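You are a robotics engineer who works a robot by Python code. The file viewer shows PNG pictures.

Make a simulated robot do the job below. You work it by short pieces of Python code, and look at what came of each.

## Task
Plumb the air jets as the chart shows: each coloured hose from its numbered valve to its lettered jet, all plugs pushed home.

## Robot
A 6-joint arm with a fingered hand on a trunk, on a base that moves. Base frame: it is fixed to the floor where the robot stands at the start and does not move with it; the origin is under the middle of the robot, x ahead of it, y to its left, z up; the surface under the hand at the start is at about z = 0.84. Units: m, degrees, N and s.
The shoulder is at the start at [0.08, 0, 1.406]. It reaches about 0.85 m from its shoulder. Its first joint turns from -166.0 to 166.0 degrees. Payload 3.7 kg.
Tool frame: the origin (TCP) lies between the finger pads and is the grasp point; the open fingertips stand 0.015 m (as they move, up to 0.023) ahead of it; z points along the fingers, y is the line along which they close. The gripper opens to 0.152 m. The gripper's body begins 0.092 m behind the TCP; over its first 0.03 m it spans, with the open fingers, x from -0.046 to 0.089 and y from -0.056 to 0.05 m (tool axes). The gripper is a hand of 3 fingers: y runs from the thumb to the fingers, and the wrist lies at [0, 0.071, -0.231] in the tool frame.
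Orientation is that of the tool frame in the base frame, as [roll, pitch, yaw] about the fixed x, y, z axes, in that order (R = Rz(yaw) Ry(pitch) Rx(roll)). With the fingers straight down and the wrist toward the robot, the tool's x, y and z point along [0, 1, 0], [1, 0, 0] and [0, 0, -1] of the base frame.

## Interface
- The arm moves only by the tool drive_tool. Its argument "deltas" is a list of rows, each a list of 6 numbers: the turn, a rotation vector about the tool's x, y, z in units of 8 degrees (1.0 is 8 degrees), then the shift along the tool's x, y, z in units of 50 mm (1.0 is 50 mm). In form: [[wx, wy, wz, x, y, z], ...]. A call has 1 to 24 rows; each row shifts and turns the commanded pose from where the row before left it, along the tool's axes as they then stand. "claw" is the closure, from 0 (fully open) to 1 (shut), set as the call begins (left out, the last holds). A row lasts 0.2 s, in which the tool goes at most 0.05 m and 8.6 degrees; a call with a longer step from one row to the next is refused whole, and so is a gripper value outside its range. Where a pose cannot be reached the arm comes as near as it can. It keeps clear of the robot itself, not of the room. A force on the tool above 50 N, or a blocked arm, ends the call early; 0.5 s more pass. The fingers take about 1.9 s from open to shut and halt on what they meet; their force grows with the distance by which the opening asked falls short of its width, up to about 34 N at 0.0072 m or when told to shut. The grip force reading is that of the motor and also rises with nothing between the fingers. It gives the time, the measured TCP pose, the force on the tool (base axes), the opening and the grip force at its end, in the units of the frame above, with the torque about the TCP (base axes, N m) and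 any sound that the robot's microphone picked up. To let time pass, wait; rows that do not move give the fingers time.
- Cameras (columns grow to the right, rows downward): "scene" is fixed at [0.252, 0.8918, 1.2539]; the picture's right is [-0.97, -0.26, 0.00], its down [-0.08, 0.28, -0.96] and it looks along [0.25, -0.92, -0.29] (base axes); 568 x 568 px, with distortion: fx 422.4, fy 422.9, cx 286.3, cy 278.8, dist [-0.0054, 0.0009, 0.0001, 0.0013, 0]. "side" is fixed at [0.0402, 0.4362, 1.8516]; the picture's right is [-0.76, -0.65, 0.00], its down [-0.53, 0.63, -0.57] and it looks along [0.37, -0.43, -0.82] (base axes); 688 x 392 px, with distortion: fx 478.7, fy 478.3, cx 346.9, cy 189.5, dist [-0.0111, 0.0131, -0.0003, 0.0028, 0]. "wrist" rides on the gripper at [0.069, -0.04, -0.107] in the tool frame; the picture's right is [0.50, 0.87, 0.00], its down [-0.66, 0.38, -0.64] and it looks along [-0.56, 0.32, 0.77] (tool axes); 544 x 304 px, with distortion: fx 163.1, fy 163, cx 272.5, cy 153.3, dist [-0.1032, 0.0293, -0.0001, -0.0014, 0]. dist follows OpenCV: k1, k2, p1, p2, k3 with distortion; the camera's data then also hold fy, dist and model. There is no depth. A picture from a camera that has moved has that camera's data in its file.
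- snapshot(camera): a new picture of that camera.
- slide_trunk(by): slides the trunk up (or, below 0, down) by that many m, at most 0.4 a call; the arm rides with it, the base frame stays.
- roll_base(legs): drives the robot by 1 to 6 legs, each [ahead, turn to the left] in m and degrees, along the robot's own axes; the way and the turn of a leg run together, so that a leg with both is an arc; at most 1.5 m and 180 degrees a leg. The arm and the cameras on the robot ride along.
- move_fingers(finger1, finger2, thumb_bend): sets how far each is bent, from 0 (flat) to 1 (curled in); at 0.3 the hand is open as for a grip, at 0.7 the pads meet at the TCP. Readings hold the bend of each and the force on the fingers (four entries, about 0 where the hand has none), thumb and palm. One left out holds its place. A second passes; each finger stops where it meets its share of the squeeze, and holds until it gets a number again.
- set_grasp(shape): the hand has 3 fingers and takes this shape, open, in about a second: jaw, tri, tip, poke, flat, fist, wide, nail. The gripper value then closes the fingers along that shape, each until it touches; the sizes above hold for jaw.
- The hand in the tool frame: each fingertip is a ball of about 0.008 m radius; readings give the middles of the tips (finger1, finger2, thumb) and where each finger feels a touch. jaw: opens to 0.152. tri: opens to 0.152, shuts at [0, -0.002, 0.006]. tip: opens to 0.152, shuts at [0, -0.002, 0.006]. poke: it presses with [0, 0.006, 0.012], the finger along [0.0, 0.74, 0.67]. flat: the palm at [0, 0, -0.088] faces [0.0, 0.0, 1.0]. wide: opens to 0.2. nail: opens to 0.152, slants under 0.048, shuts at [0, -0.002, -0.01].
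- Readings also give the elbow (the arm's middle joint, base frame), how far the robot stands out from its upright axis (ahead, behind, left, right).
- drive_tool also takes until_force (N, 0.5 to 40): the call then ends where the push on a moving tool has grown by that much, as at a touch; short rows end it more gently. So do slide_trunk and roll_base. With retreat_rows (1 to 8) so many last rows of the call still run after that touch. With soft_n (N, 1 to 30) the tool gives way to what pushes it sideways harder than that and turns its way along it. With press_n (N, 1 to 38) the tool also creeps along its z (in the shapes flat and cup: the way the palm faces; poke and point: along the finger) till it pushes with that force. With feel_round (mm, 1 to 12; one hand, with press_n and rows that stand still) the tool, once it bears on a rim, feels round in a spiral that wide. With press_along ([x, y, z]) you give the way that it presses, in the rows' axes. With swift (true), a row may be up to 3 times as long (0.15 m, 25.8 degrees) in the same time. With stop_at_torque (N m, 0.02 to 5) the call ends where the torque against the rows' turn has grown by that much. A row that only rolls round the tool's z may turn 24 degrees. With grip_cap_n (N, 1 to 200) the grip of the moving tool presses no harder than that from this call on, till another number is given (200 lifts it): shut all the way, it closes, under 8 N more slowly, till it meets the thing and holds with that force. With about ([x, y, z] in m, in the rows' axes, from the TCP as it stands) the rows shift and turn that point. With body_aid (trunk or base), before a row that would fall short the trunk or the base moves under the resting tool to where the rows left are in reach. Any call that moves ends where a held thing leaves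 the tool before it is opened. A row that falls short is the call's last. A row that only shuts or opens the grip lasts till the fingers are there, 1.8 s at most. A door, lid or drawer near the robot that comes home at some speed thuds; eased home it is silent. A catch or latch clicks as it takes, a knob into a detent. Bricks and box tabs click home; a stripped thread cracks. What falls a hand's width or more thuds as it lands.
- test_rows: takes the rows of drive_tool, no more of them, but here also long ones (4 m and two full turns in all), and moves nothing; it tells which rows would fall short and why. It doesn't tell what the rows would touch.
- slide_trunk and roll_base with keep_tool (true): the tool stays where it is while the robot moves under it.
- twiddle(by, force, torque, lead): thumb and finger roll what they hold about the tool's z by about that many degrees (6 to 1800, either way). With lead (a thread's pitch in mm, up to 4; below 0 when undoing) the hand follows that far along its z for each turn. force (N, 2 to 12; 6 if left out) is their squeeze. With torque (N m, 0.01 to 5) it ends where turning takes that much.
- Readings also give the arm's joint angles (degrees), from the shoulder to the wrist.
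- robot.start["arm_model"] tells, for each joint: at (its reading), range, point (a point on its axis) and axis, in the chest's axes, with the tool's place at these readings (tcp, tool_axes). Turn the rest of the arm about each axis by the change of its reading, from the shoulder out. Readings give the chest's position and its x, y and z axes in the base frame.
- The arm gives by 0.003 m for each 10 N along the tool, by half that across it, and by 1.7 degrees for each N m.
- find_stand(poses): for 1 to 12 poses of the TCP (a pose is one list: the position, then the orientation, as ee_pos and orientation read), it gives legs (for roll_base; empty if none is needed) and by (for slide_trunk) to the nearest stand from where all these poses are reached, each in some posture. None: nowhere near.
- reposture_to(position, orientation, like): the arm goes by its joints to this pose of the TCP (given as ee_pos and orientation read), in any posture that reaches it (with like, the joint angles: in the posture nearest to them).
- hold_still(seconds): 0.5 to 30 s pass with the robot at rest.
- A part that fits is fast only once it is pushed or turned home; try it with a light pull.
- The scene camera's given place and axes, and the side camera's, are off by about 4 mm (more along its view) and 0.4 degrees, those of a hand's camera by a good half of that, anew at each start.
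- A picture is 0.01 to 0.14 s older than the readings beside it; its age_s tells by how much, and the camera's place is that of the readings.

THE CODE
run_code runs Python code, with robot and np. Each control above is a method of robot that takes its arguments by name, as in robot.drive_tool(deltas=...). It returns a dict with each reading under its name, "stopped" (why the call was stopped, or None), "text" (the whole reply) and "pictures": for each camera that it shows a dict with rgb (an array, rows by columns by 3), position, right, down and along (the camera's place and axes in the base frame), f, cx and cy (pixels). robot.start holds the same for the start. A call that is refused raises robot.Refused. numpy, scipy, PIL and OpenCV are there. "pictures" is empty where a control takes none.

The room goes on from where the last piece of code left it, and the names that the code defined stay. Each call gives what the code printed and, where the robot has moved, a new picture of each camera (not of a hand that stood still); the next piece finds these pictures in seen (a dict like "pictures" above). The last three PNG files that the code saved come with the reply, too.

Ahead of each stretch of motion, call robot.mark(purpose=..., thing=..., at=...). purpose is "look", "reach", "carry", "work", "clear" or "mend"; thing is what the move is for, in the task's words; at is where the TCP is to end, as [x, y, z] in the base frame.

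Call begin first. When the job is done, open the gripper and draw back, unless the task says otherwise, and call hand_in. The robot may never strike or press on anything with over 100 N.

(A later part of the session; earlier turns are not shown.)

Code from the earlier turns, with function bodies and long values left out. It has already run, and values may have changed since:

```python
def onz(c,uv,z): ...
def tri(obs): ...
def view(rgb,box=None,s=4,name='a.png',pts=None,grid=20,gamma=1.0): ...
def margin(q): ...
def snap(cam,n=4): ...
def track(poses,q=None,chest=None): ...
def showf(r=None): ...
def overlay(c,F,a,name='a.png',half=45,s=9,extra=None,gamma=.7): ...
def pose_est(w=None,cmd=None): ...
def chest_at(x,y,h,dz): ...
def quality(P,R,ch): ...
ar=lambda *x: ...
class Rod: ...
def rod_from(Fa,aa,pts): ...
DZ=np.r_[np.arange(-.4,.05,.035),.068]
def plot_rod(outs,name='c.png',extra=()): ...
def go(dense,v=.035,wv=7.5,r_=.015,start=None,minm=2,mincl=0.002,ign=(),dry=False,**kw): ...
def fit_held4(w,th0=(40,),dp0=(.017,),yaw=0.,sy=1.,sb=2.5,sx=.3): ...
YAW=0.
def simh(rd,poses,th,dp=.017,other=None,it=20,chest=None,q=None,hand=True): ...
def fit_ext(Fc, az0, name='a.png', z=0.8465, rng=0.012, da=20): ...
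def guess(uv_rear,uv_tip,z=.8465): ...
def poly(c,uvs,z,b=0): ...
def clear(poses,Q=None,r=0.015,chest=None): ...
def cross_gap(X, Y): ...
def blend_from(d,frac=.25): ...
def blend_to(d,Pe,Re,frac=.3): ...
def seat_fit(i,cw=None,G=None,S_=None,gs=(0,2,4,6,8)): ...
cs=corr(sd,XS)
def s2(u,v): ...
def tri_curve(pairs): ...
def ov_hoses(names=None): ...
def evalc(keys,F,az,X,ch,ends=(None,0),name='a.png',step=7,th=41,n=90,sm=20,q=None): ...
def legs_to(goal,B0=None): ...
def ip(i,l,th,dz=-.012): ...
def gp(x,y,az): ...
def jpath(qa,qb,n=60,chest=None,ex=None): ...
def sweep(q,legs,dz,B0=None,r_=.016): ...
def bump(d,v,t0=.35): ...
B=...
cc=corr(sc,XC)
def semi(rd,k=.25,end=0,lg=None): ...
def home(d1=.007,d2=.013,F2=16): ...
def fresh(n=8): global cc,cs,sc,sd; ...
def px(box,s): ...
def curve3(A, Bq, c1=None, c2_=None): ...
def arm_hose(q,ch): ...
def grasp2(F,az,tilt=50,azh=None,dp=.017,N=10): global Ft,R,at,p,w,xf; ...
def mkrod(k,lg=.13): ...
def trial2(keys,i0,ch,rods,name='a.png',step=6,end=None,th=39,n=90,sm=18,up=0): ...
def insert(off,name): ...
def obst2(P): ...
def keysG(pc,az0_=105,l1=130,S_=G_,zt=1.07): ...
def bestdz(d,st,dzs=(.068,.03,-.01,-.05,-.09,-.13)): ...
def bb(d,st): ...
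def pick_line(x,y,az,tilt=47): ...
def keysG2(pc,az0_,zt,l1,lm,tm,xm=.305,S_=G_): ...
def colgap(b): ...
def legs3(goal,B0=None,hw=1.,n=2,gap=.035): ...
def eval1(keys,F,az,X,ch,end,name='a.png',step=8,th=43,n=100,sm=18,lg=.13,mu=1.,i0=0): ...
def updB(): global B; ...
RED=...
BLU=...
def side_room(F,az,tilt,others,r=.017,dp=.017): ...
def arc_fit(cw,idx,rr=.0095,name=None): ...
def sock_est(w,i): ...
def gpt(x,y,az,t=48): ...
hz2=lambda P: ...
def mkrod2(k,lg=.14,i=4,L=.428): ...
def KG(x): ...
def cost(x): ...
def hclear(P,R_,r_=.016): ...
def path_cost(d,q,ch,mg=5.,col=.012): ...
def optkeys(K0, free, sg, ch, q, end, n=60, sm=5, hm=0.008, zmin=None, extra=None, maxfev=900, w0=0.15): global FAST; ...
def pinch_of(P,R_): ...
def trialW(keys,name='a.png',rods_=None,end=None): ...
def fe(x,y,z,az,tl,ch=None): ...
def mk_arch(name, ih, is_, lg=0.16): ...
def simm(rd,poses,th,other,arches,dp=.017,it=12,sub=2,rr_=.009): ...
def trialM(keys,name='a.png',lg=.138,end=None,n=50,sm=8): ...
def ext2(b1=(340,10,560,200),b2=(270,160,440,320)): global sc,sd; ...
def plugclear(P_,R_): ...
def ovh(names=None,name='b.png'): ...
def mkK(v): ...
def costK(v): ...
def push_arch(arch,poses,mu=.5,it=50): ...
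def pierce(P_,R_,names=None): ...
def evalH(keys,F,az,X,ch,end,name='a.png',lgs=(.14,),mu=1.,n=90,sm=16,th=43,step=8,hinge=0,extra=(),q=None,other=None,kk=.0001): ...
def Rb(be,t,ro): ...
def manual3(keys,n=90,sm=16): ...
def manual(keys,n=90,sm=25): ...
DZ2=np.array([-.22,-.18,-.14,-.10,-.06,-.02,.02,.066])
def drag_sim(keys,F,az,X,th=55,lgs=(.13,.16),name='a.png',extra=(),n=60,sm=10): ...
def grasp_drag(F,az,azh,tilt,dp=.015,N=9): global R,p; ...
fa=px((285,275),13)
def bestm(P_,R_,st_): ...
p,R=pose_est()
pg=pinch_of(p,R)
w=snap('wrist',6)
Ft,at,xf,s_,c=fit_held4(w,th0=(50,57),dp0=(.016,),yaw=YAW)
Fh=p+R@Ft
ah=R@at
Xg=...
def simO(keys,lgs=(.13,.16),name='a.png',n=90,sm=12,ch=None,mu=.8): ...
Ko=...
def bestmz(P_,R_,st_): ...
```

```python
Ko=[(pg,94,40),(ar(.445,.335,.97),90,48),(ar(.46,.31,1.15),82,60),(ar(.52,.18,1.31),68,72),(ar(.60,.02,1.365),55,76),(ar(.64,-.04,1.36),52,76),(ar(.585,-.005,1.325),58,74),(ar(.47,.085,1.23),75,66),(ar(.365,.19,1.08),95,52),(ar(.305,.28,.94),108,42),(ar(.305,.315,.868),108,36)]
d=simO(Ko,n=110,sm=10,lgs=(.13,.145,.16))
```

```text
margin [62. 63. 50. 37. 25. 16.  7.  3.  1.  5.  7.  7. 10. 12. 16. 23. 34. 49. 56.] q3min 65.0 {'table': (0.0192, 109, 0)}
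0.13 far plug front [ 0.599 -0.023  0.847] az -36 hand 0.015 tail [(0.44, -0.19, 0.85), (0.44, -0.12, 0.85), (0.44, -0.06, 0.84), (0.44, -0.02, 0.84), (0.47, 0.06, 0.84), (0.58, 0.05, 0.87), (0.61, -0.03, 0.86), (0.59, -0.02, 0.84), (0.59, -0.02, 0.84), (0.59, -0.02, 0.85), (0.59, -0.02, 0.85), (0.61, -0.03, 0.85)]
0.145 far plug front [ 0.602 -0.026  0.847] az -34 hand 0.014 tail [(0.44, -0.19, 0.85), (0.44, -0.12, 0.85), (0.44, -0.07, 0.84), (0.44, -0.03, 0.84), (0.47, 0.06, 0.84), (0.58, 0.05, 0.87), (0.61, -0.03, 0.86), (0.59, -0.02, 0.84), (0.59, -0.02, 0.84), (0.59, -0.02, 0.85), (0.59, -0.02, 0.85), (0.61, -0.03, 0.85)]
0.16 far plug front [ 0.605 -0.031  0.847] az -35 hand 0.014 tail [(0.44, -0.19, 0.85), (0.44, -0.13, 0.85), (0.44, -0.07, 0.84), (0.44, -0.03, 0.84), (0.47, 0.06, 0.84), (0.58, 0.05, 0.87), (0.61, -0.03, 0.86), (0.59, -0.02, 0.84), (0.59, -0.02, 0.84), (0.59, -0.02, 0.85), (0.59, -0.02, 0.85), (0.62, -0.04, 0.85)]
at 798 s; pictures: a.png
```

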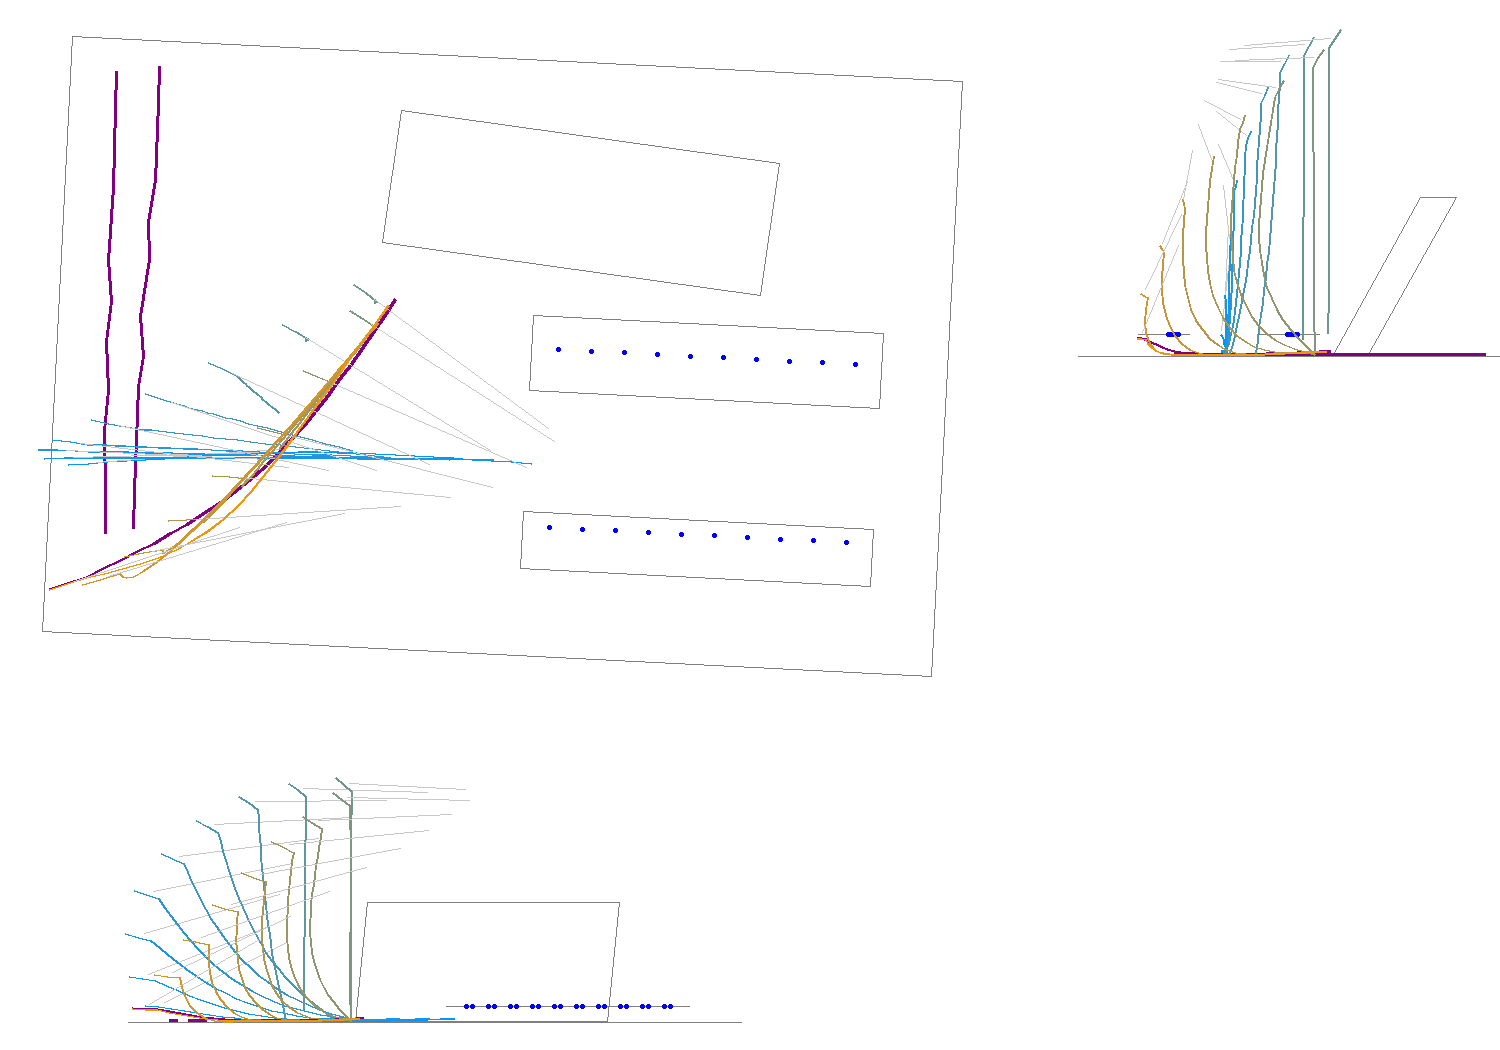

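```python
Ko=[(pg,94,40),(ar(.445,.335,.97),88,48),(ar(.47,.31,1.15),75,62),(ar(.545,.19,1.305),56,76),(ar(.625,.06,1.35),42,83),(ar(.665,.0,1.345),40,83),(ar(.60,.03,1.315),47,79),(ar(.47,.11,1.21),70,66),(ar(.365,.20,1.05),95,52),(ar(.32,.27,.93),112,42),(ar(.315,.295,.868),115,36)]
d=simO(Ko,n=110,sm=10,lgs=(.13,.145,.16))
```

```text
margin [62. 62. 49. 35. 23. 13.  6.  3.  3.  7.  7.  7. 10. 11. 16. 24. 35. 45. 47.] q3min 65.0 {'table': (0.0192, 109, 0)}
0.13 far plug front [0.641 0.007 0.847] az -23 hand 0.012 tail [(0.44, -0.19, 0.85), (0.44, -0.12, 0.85), (0.44, -0.07, 0.84), (0.44, -0.02, 0.84), (0.47, 0.05, 0.84), (0.6, 0.09, 0.86), (0.64, 0.01, 0.85), (0.63, 0.01, 0.84), (0.63, 0.01, 0.84), (0.63, 0.01, 0.85), (0.63, 0.01, 0.85), (0.65, 0.0, 0.85)]
0.145 far plug front [0.647 0.002 0.847] az -22 hand 0.013 tail [(0.44, -0.19, 0.85), (0.44, -0.13, 0.85), (0.44, -0.07, 0.84), (0.44, -0.03, 0.84), (0.47, 0.05, 0.84), (0.6, 0.09, 0.86), (0.64, 0.01, 0.85), (0.63, 0.01, 0.84), (0.63, 0.01, 0.84), (0.63, 0.01, 0.85), (0.63, 0.01, 0.85), (0.66, -0.0, 0.85)]
0.16 far plug front [ 0.65  -0.003  0.847] az -22 hand 0.014 tail [(0.44, -0.19, 0.85), (0.44, -0.13, 0.85), (0.44, -0.07, 0.84), (0.44, -0.03, 0.84), (0.47, 0.05, 0.84), (0.6, 0.09, 0.86), (0.64, 0.01, 0.85), (0.63, 0.01, 0.84), (0.63, 0.01, 0.84), (0.63, 0.01, 0.85), (0.63, 0.01, 0.85), (0.66, -0.01, 0.85)]
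at 798 s; pictures: a.png
```

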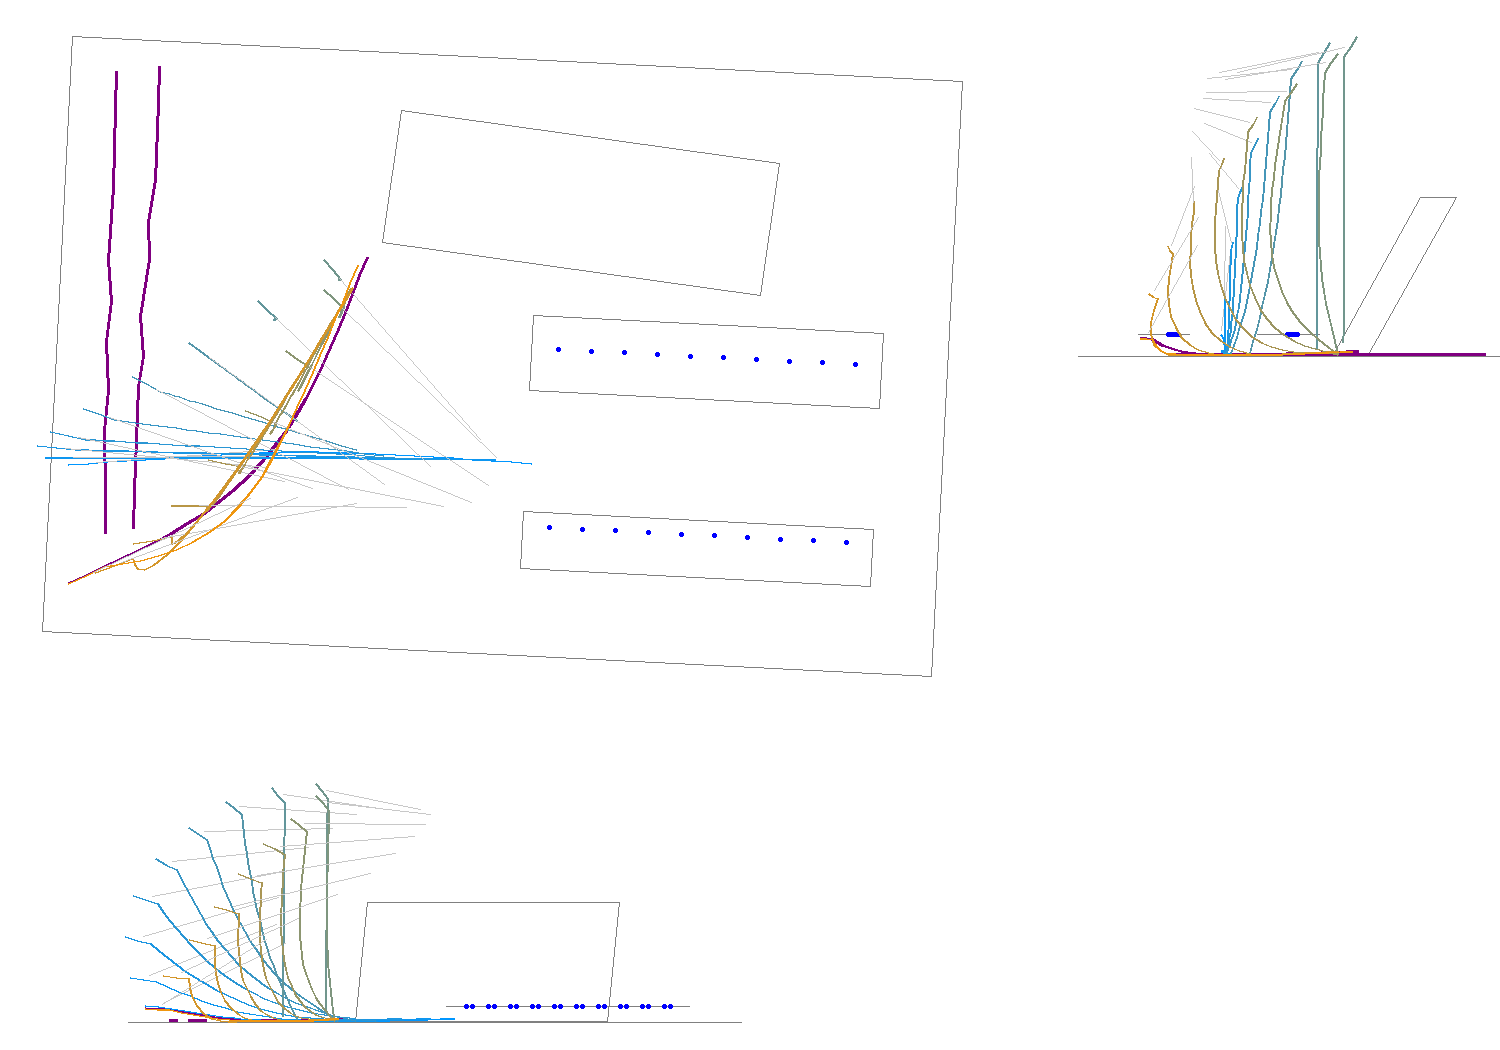

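```python
Ko=[(pg,94,40),(ar(.45,.335,.97),86,46),(ar(.50,.32,1.15),70,56),(ar(.59,.22,1.305),50,64),(ar(.655,.08,1.345),36,68),(ar(.67,.005,1.34),32,68),(ar(.605,.035,1.312),40,66),(ar(.47,.125,1.20),68,58),(ar(.35,.225,1.04),98,48),(ar(.305,.285,.93),118,41),(ar(.298,.305,.866),122,36)]
d=simO(Ko,n=110,sm=10,lgs=(.13,.16)); print(np.round(track(d)[::8]))
```

```text
margin [62. 59. 43. 27. 14.  5. -1. -3. -4. -4. -5. -3.  1.  8. 16. 24. 37. 42. 42.] q3min 65.0 {'table': (0.0172, 109, 0)}
0.13 far plug front [0.644 0.009 0.847] az -30 hand 0.015 tail [(0.44, -0.19, 0.85), (0.44, -0.12, 0.85), (0.44, -0.06, 0.84), (0.45, 0.0, 0.84), (0.5, 0.1, 0.84), (0.63, 0.1, 0.86), (0.64, 0.01, 0.85), (0.64, 0.01, 0.84), (0.64, 0.01, 0.84), (0.64, 0.01, 0.85), (0.64, 0.01, 0.85), (0.66, 0.0, 0.85)]
0.16 far plug front [0.648 0.006 0.847] az -29 hand 0.014 tail [(0.44, -0.19, 0.85), (0.44, -0.13, 0.85), (0.44, -0.07, 0.84), (0.45, -0.01, 0.84), (0.5, 0.09, 0.84), (0.63, 0.1, 0.86), (0.64, 0.01, 0.85), (0.64, 0.01, 0.84), (0.64, 0.01, 0.84), (0.64, 0.01, 0.85), (0.64, 0.01, 0.85), (0.66, -0.0, 0.85)]
[[-34.  26.  65.  77. -53.  99.]
 [-37.  28.  79.  66. -45. 118.]
 [-37.  30.  93.  50. -43. 140.]
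 [-37.  35. 103.  33. -46. 158.]
 [-32.  40. 111.  22. -51. 169.]
 [-27.  46. 115.  15. -57. 175.]
 [-17.  47. 120.  15. -59. 176.]
 [ -7.  45. 125.  20. -63. 176.]
 [ -8.  38. 135.  29. -69. 176.]
 [-12.  29. 138.  42. -69. 171.]
 [-18.  20. 135.  53. -68. 161.]
 [-25.  15. 126.  62. -67. 146.]
 [-33.  15. 110.  70. -69. 130.]
 [-40.  21.  85.  75. -73. 110.]]
at 798 s; pictures: a.png
```

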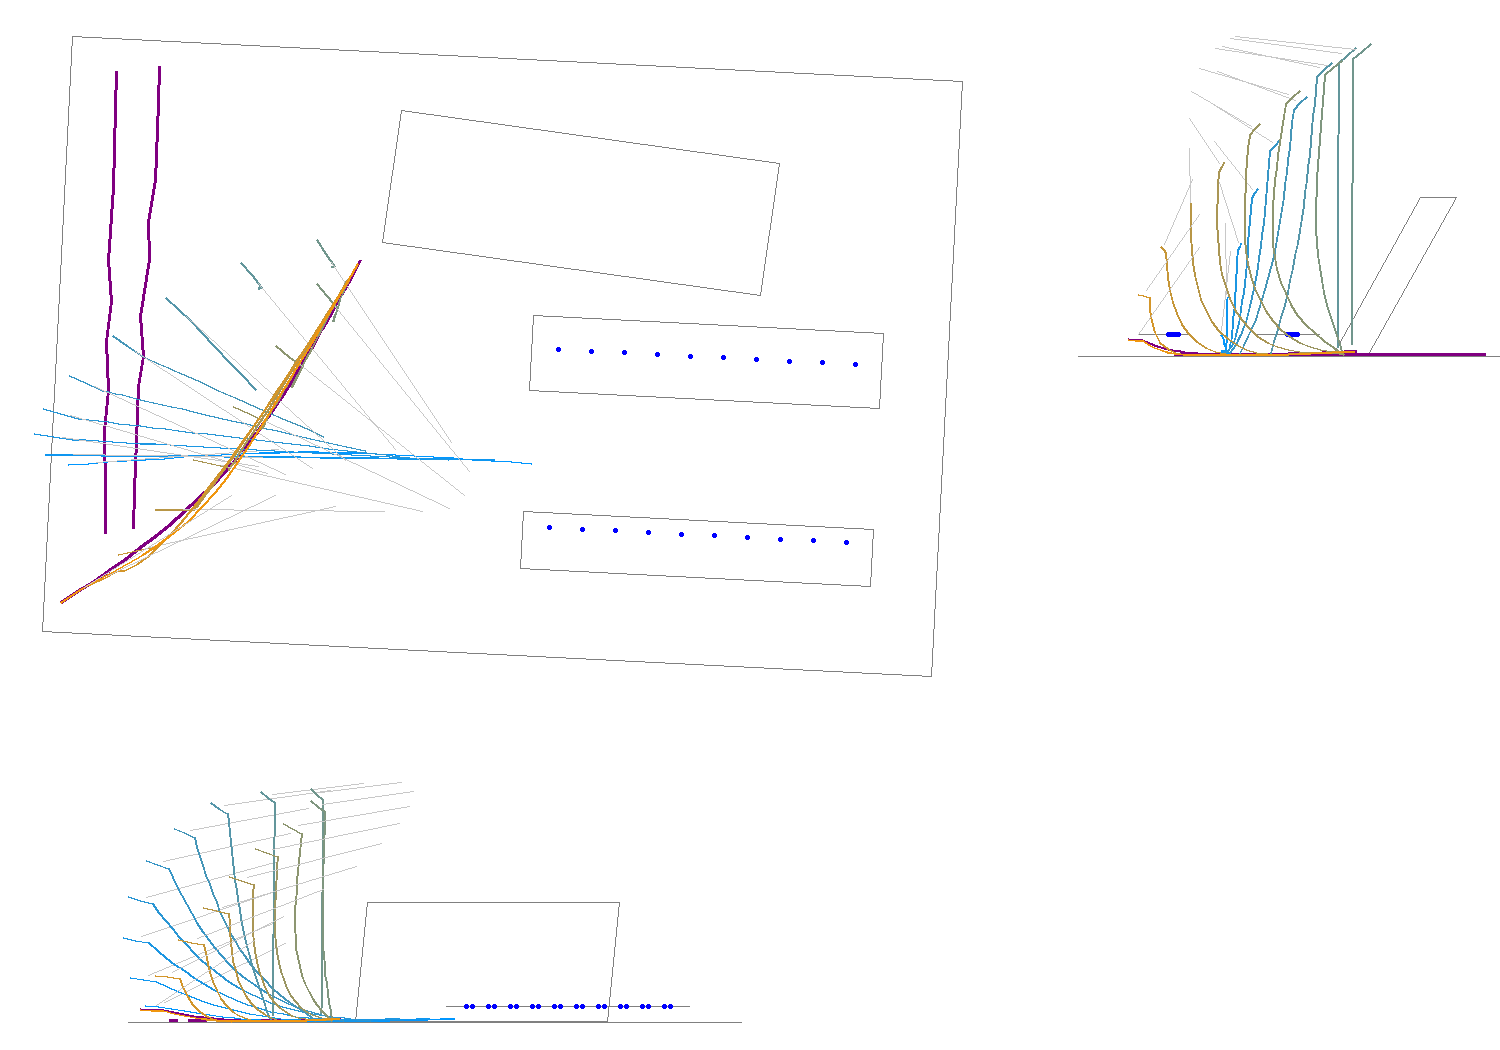

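```python
Ko=[(pg,94,40),(ar(.45,.335,.97),90,46),(ar(.50,.32,1.15),82,56),(ar(.59,.22,1.305),70,64),(ar(.655,.085,1.345),58,68),(ar(.672,.012,1.34),54,68),(ar(.605,.04,1.312),60,66),(ar(.47,.13,1.20),80,58),(ar(.35,.225,1.04),102,48),(ar(.305,.285,.93),118,41),(ar(.298,.305,.866),122,36)]
dO=simO(Ko,n=110,sm=10,lgs=(.145,)); Qd=track(dO); ys=[x[0][1] for x in dO]; iT=int(np.argmin(ys)); print(iT,dO[iT][0],min(margin(q) for q in Qd))
if min(margin(q) for q in Qd)>5:
    robot.mark(purpose='carry',thing='green hose, lifted clear of the yellow hose and laid out in the open',at=[float(v) for v in dO[-1][0]])
    r=go(dO[:iT+1],v=.03,wv=6,ign=('table',)); showf()
```

```text
margin [62. 62. 50. 39. 30. 22. 16. 12. 10. 10.  8.  8. 11. 16. 22. 29. 39. 42. 42.] q3min 65.0 {'table': (0.0172, 109, 0)}
0.145 far plug front [0.65  0.011 0.847] az -30 hand 0.014 tail [(0.44, -0.19, 0.85), (0.44, -0.13, 0.85), (0.44, -0.06, 0.84), (0.45, -0.0, 0.84), (0.5, 0.09, 0.84), (0.64, 0.1, 0.86), (0.64, 0.02, 0.85), (0.64, 0.02, 0.84), (0.64, 0.02, 0.84), (0.64, 0.02, 0.85), (0.64, 0.01, 0.85), (0.66, 0.0, 0.85)]
57 [0.65   0.0217 1.3425] 6.988343931601378
rows 25 margin 9.4 step 4.5 q3min 66 {'table': (0.0374, 0, 0)} qend [  4.  48. 113.  59. -61. 163.]
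t 802.8 stop stopped in row 24: the held thing left the tool; the commanded pose is now the measured one pos [0.6466, 0.086, 1.3508] rpy [-112.5, -0.4, -31.6] F [0.4, 0.6, 0.1] w 0.0354 ff 0.0 q [-4.0, 50.3, 0.0, 108.9, 53.9, -58.9, 162.1] chest [0.0399, -0.2151, 1.3317]
bend [0.71, 0.71, 1.0] forces [0.1, 0.0, 0.0, 0.1, 0.0, 0.0] tips [[0.0071, 0.0038, 0.0026], [-0.0059, 0.0037, 0.002], [0.0002, 0.0296, -0.039]] {'heard': 'thud'}
at 803 s; pictures: scene, wrist, side, a.png
```

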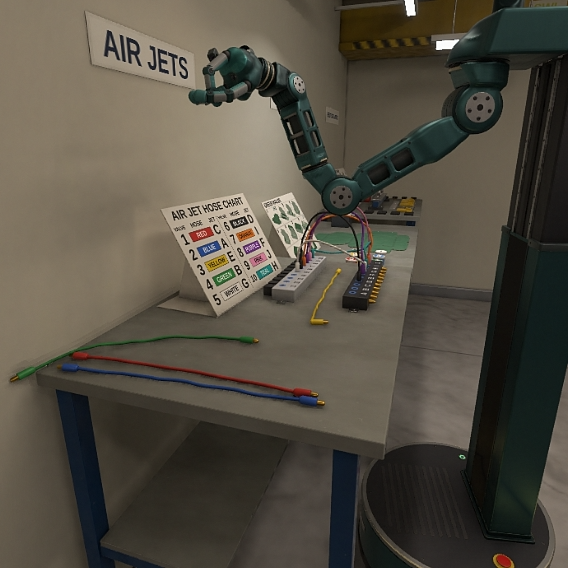

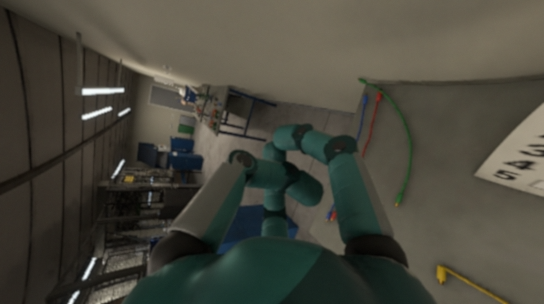

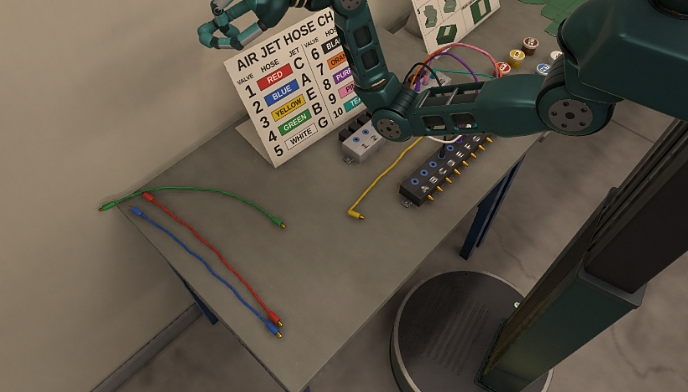

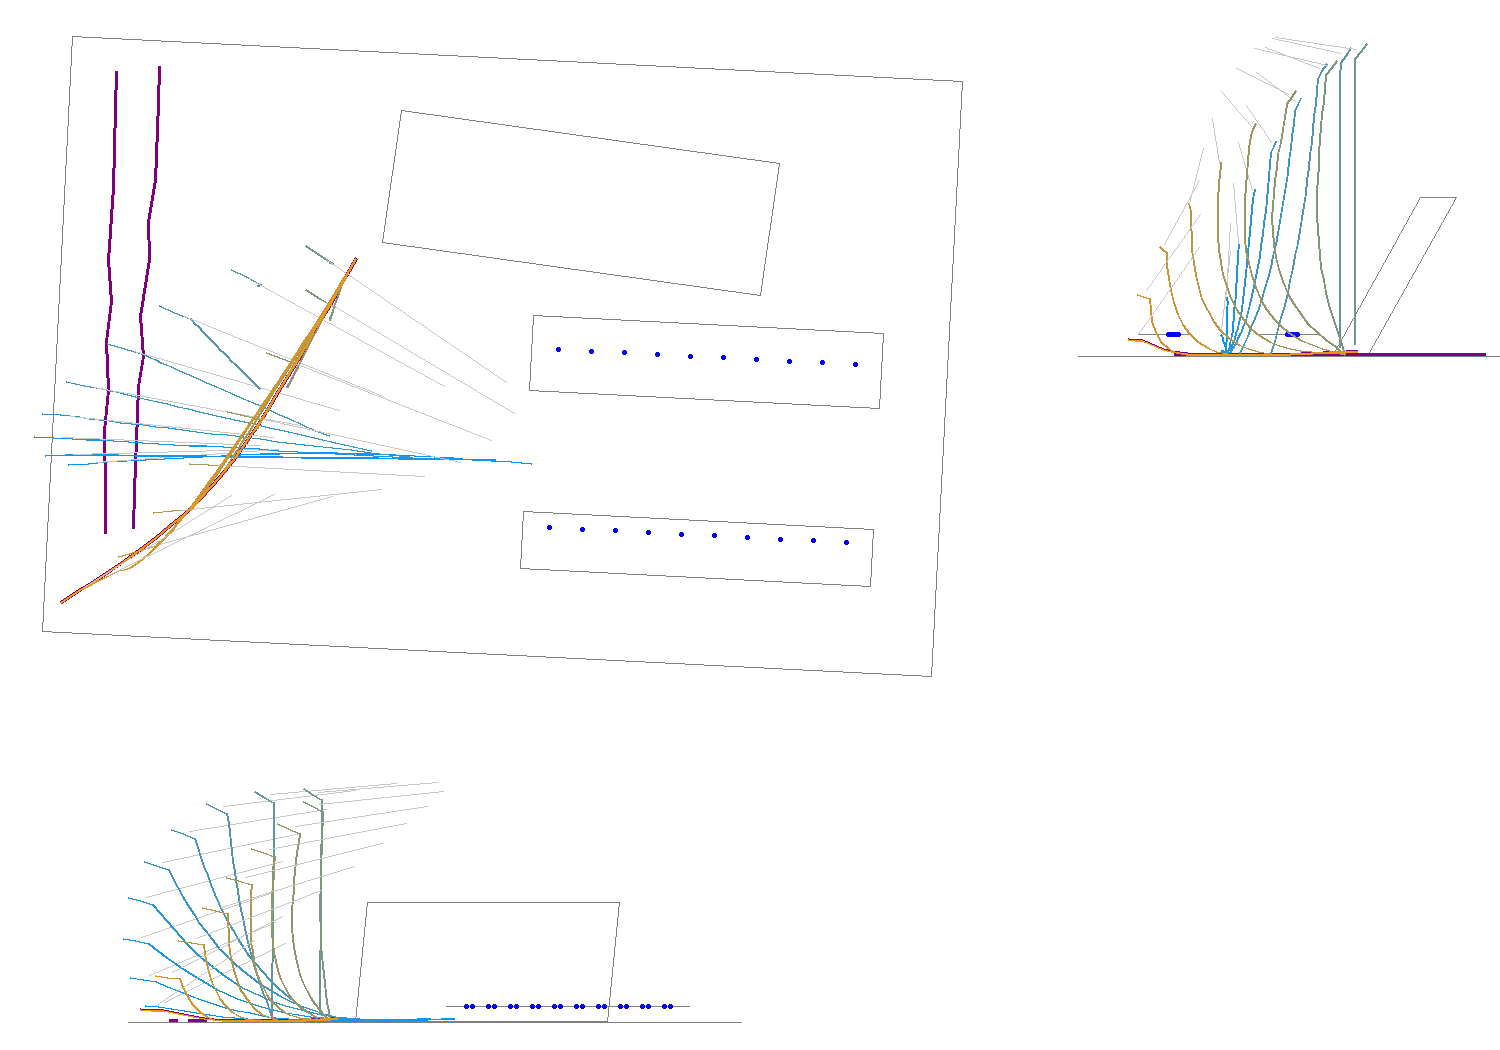

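```python
fresh(8); view(cs['rgb'],(85,165,305,345),s=6,name='a.png',grid=10,gamma=.8); view(cc['rgb'],(0,305,340,420),s=4.5,name='b.png',grid=20,gamma=.8); view(cs['rgb'],(335,90,475,230),s=8,name='c.png',grid=10,gamma=.8)
```

```text
at 803 s; pictures: a.png, b.png, c.png
```

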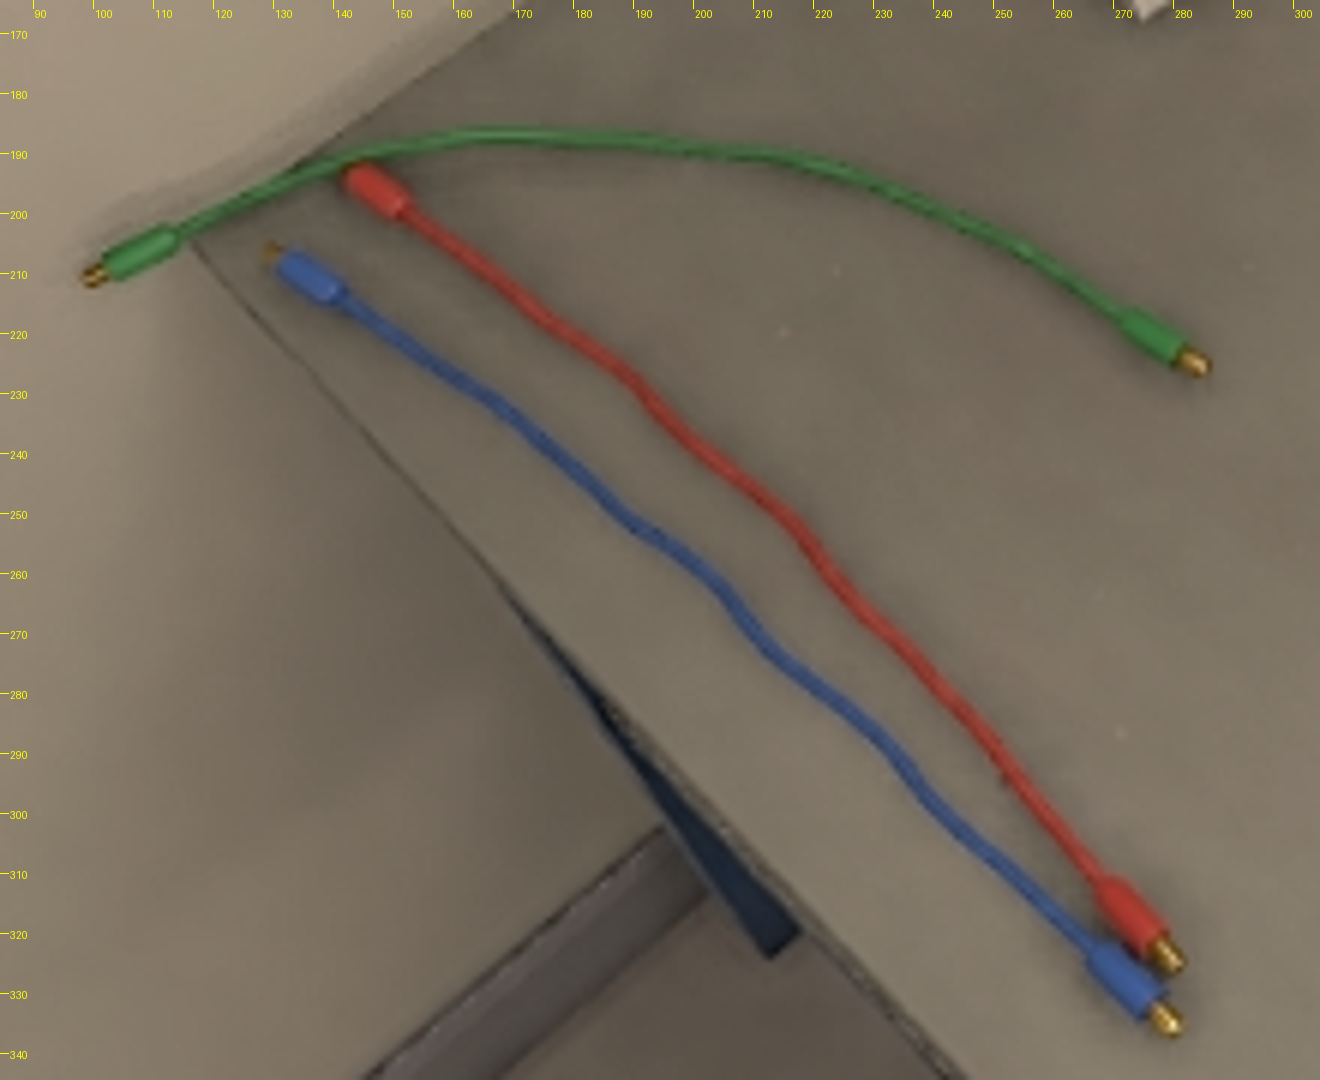

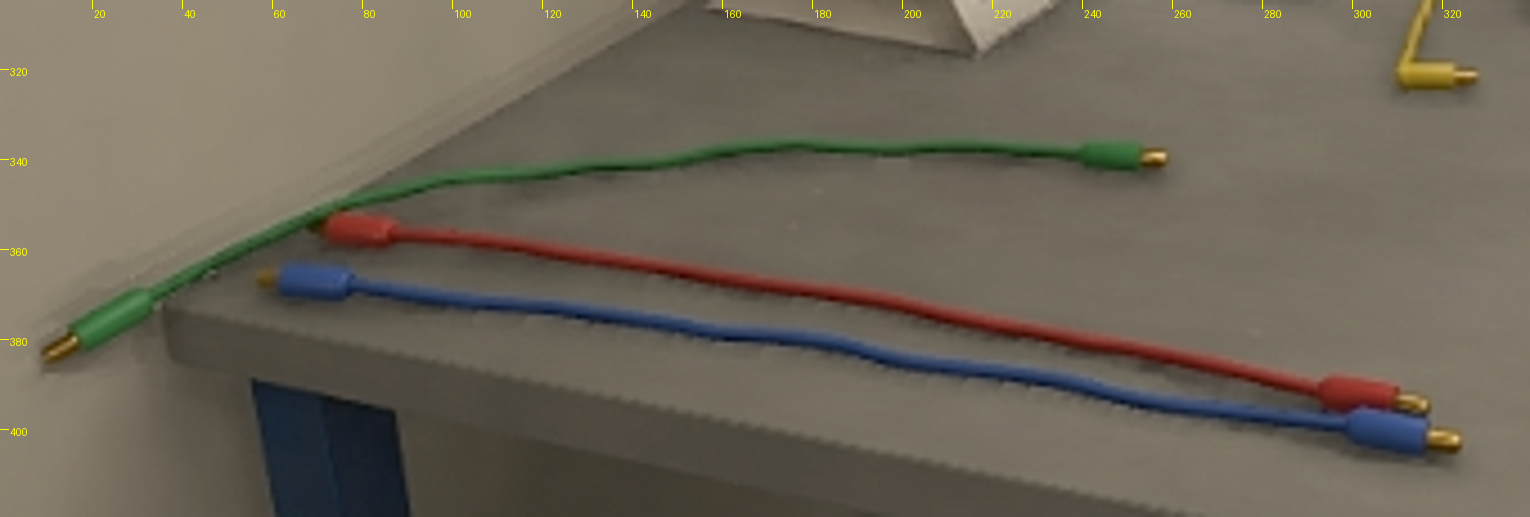

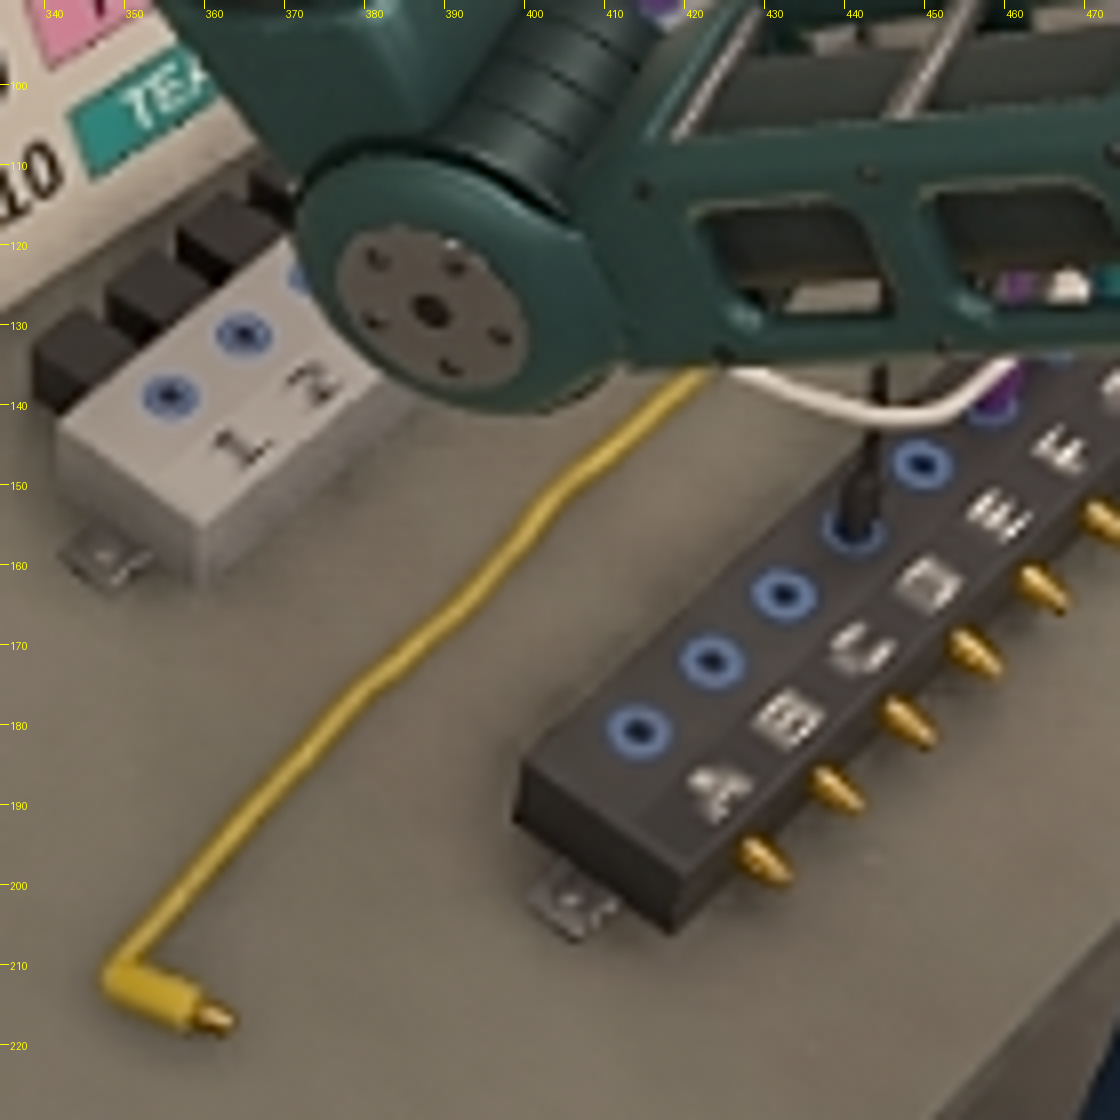

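```python
fa=px((85,165),6); fb=px((0,305),4.5)
for n,a,b in (('tip',(84,280),(43,355)),('front',(104,270),(75,337)),('rear',(178,235),(150,298)),('near tip',(1210,368),(1167,157)),('near rear',(1125,315),(1083,155))):
    P_,e=tri([(cs,fa(*a)),(cc,fb(*b))]); print(n,np.round(P_,4),e)
A_=[fa(*u) for u in [(230,208),(290,178),(350,155),(430,140),(510,134),(620,141),(720,152),(800,160),(880,190),(960,222),(1030,252),(1090,292)]]
B_=[fb(*u) for u in [(160,292),(240,248),(330,208),(440,182),(560,168),(680,160),(790,146),(880,150),(970,148),(1080,153)]]
GX=curve3(A_,B_); print(np.round(GX,3))
print('table corner',tri([(cs,fa(192,245)),(cc,fb(162,305))]))
RED=poly(cs,[fa(*u) for u in [(335,165),(410,205),(530,305),(630,380),(700,455),(790,520),(850,610),(930,680),(1010,775),(1105,885),(1180,968)]],.8445)
BLU=poly(cs,[fa(*u) for u in [(265,248),(340,297),(490,398),(620,512),(710,580),(770,650),(880,742),(950,830),(1095,952),(1180,1032)]],.8445)
print(np.round(RED[[0,1,-2,-1]],3),np.round(BLU[[0,1,-2,-1]],3))
fc=px((335,90),8); YEL=poly(cs,[fc(*u) for u in [(235,1020),(115,975),(250,820),(365,690),(465,600),(555,495),(700,375)]],.8445); print(np.round(YEL,3))
w=snap('wrist',6); view(w['rgb'],(340,60,440,220),s=7,name='a.png',gamma=.7)
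```

```text
tip [0.9336 0.3482 0.8254] [array([-1.9, -0.7]), array([2.6, 0.9])]
front [0.9257 0.34   0.8308] [array([-1.5, -0.6]), array([2. , 0.7])]
rear [0.915  0.3103 0.8341] [array([-1.7, -0.7]), array([2.3, 0.9])]
near tip [0.534  0.0762 0.8415] [array([-0.6, -0.5]), array([0.7, 0.3])]
near rear [0.5777 0.0802 0.8395] [array([-0.3, -0.2]), array([0.3, 0.1])]
[[0.889 0.289 0.853]
 [0.884 0.264 0.852]
 [0.874 0.241 0.852]
 [0.856 0.214 0.85 ]
 [0.834 0.189 0.848]
 [0.799 0.16  0.844]
 [0.765 0.135 0.84 ]
 [0.736 0.116 0.84 ]
 [0.698 0.104 0.84 ]
 [0.662 0.093 0.838]
 [0.628 0.084 0.839]
 [0.594 0.082 0.841]]
table corner (array([0.9099, 0.3091, 0.8306]), [array([-1.9, -0.8]), array([2.6, 1. ])])
[[0.881 0.246 0.844]
 [0.84  0.238 0.845]
 [0.409 0.255 0.844]
 [0.367 0.259 0.844]] [[0.868 0.29  0.844]
 [0.825 0.284 0.844]
 [0.394 0.275 0.844]
 [0.351 0.275 0.844]]
[[ 0.404 -0.063  0.844]
 [ 0.442 -0.052  0.844]
 [ 0.447 -0.123  0.844]
 [ 0.451 -0.187  0.844]
 [ 0.449 -0.237  0.844]
 [ 0.453 -0.292  0.845]
 [ 0.447 -0.366  0.844]]
at 803 s; pictures: a.png
```

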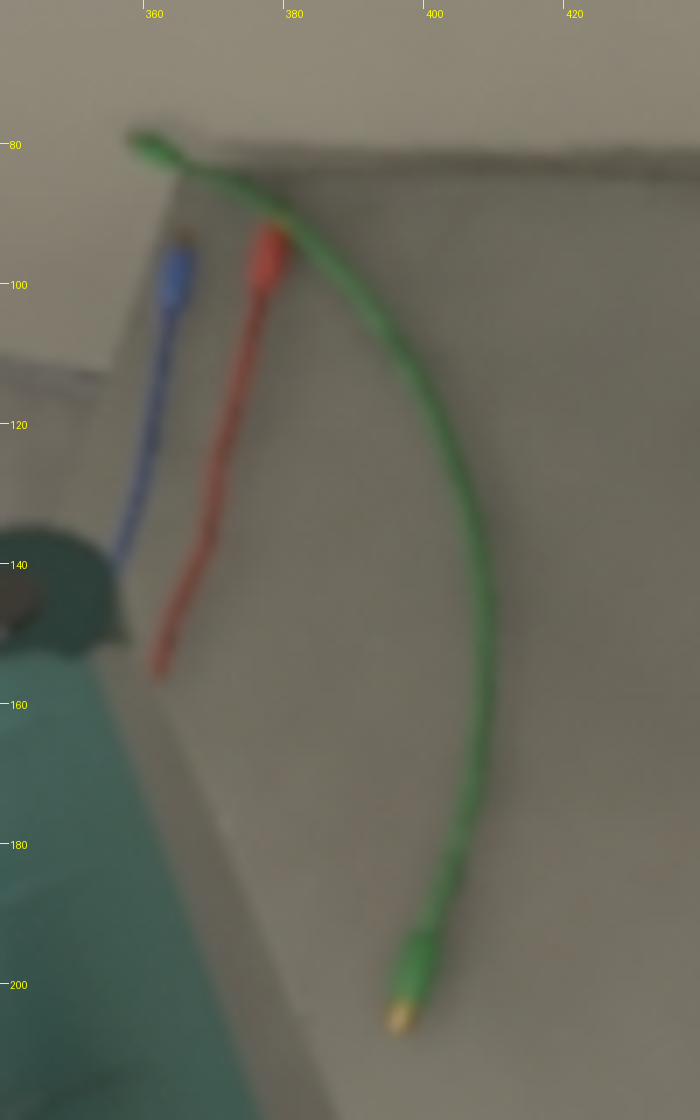

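```python
Fg,azg=fit_ext(guess(fa(1125,315),fa(1210,368))[0],185,'a.png',rng=.005,da=8); Fy,azy=fit_ext(guess(fc(110,975),fc(235,1020))[0],196,'b.png',rng=.005,da=8)
for tl in (0,-15,-30):
    print(tl,'green',bestmz(*gpt(*Fg[:2],azg,tl),B),'g end',bestmz(*gpt(.29,.21,175,tl),B),'yellow',bestmz(*gpt(*Fy[:2],azy,tl),B),'y end',[bestmz(*gpt(.30,.32,a_,tl),B) for a_ in (196,160,130)])
S1=(.115,-.052,22)
for st_ in (B,S1):
  for (x,y) in ((.76,.15),(.78,.12)):
    print(np.round(st_,2),(x,y),[(az,bestmz(*gpt(x,y,az),st_)) for az in (-20,-10,0,10,20,30)])
```

```text
[0.5434 0.0813 0.8465] 184.8 0.74
[ 0.4157 -0.0563  0.8465] 191.1 0.81
0 green -99[] g end  17[-0.01,+0.02] yellow -99[] y end ['-99[]', ' 16[-0.22,-0.12]', ' 33[-0.33,-0.01]']
-15 green   5[-0.05,-0.05] g end  20[-0.05,+0.07] yellow   4[+0.07,+0.07] y end [' 10[-0.12,-0.12]', ' 20[-0.19,-0.08]', ' 27[-0.29,-0.08]']
-30 green  26[-0.05,+0.02] g end  25[-0.05,+0.07] yellow  18[+0.02,+0.07] y end [' 17[-0.12,-0.05]', ' 17[-0.22,-0.12]', ' 17[-0.29,-0.19]']
[ 0.04 -0.22  7.96] (0.76, 0.15) [(-20, ' -4[]'), (-10, ' 21[-0.33,-0.26]'), (0, ' 26[-0.29,-0.19]'), (10, ' 30[-0.26,-0.15]'), (20, ' 28[-0.22,-0.12]'), (30, ' 30[-0.15,-0.15]')]
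[ 0.04 -0.22  7.96] (0.78, 0.12) [(-20, ' 10[-0.40,-0.36]'), (-10, ' 18[-0.33,-0.26]'), (0, ' 26[-0.26,-0.19]'), (10, ' 30[-0.26,-0.15]'), (20, ' 27[-0.22,-0.12]'), (30, ' 27[-0.22,-0.12]')]
[ 0.12 -0.05 22.  ] (0.76, 0.15) [(-20, ' 35[-0.19,-0.05]'), (-10, ' 35[-0.15,-0.01]'), (0, ' 35[-0.15,+0.02]'), (10, ' 35[-0.15,+0.02]'), (20, ' 34[-0.15,-0.01]'), (30, ' 35[-0.15,+0.02]')]
[ 0.12 -0.05 22.  ] (0.78, 0.12) [(-20, ' 35[-0.19,-0.05]'), (-10, ' 35[-0.15,-0.01]'), (0, ' 35[-0.15,+0.02]'), (10, ' 35[-0.15,-0.01]'), (20, ' 35[-0.15,+0.02]'), (30, ' 35[-0.15,-0.01]')]
at 803 s; pictures: a.png, b.png
```

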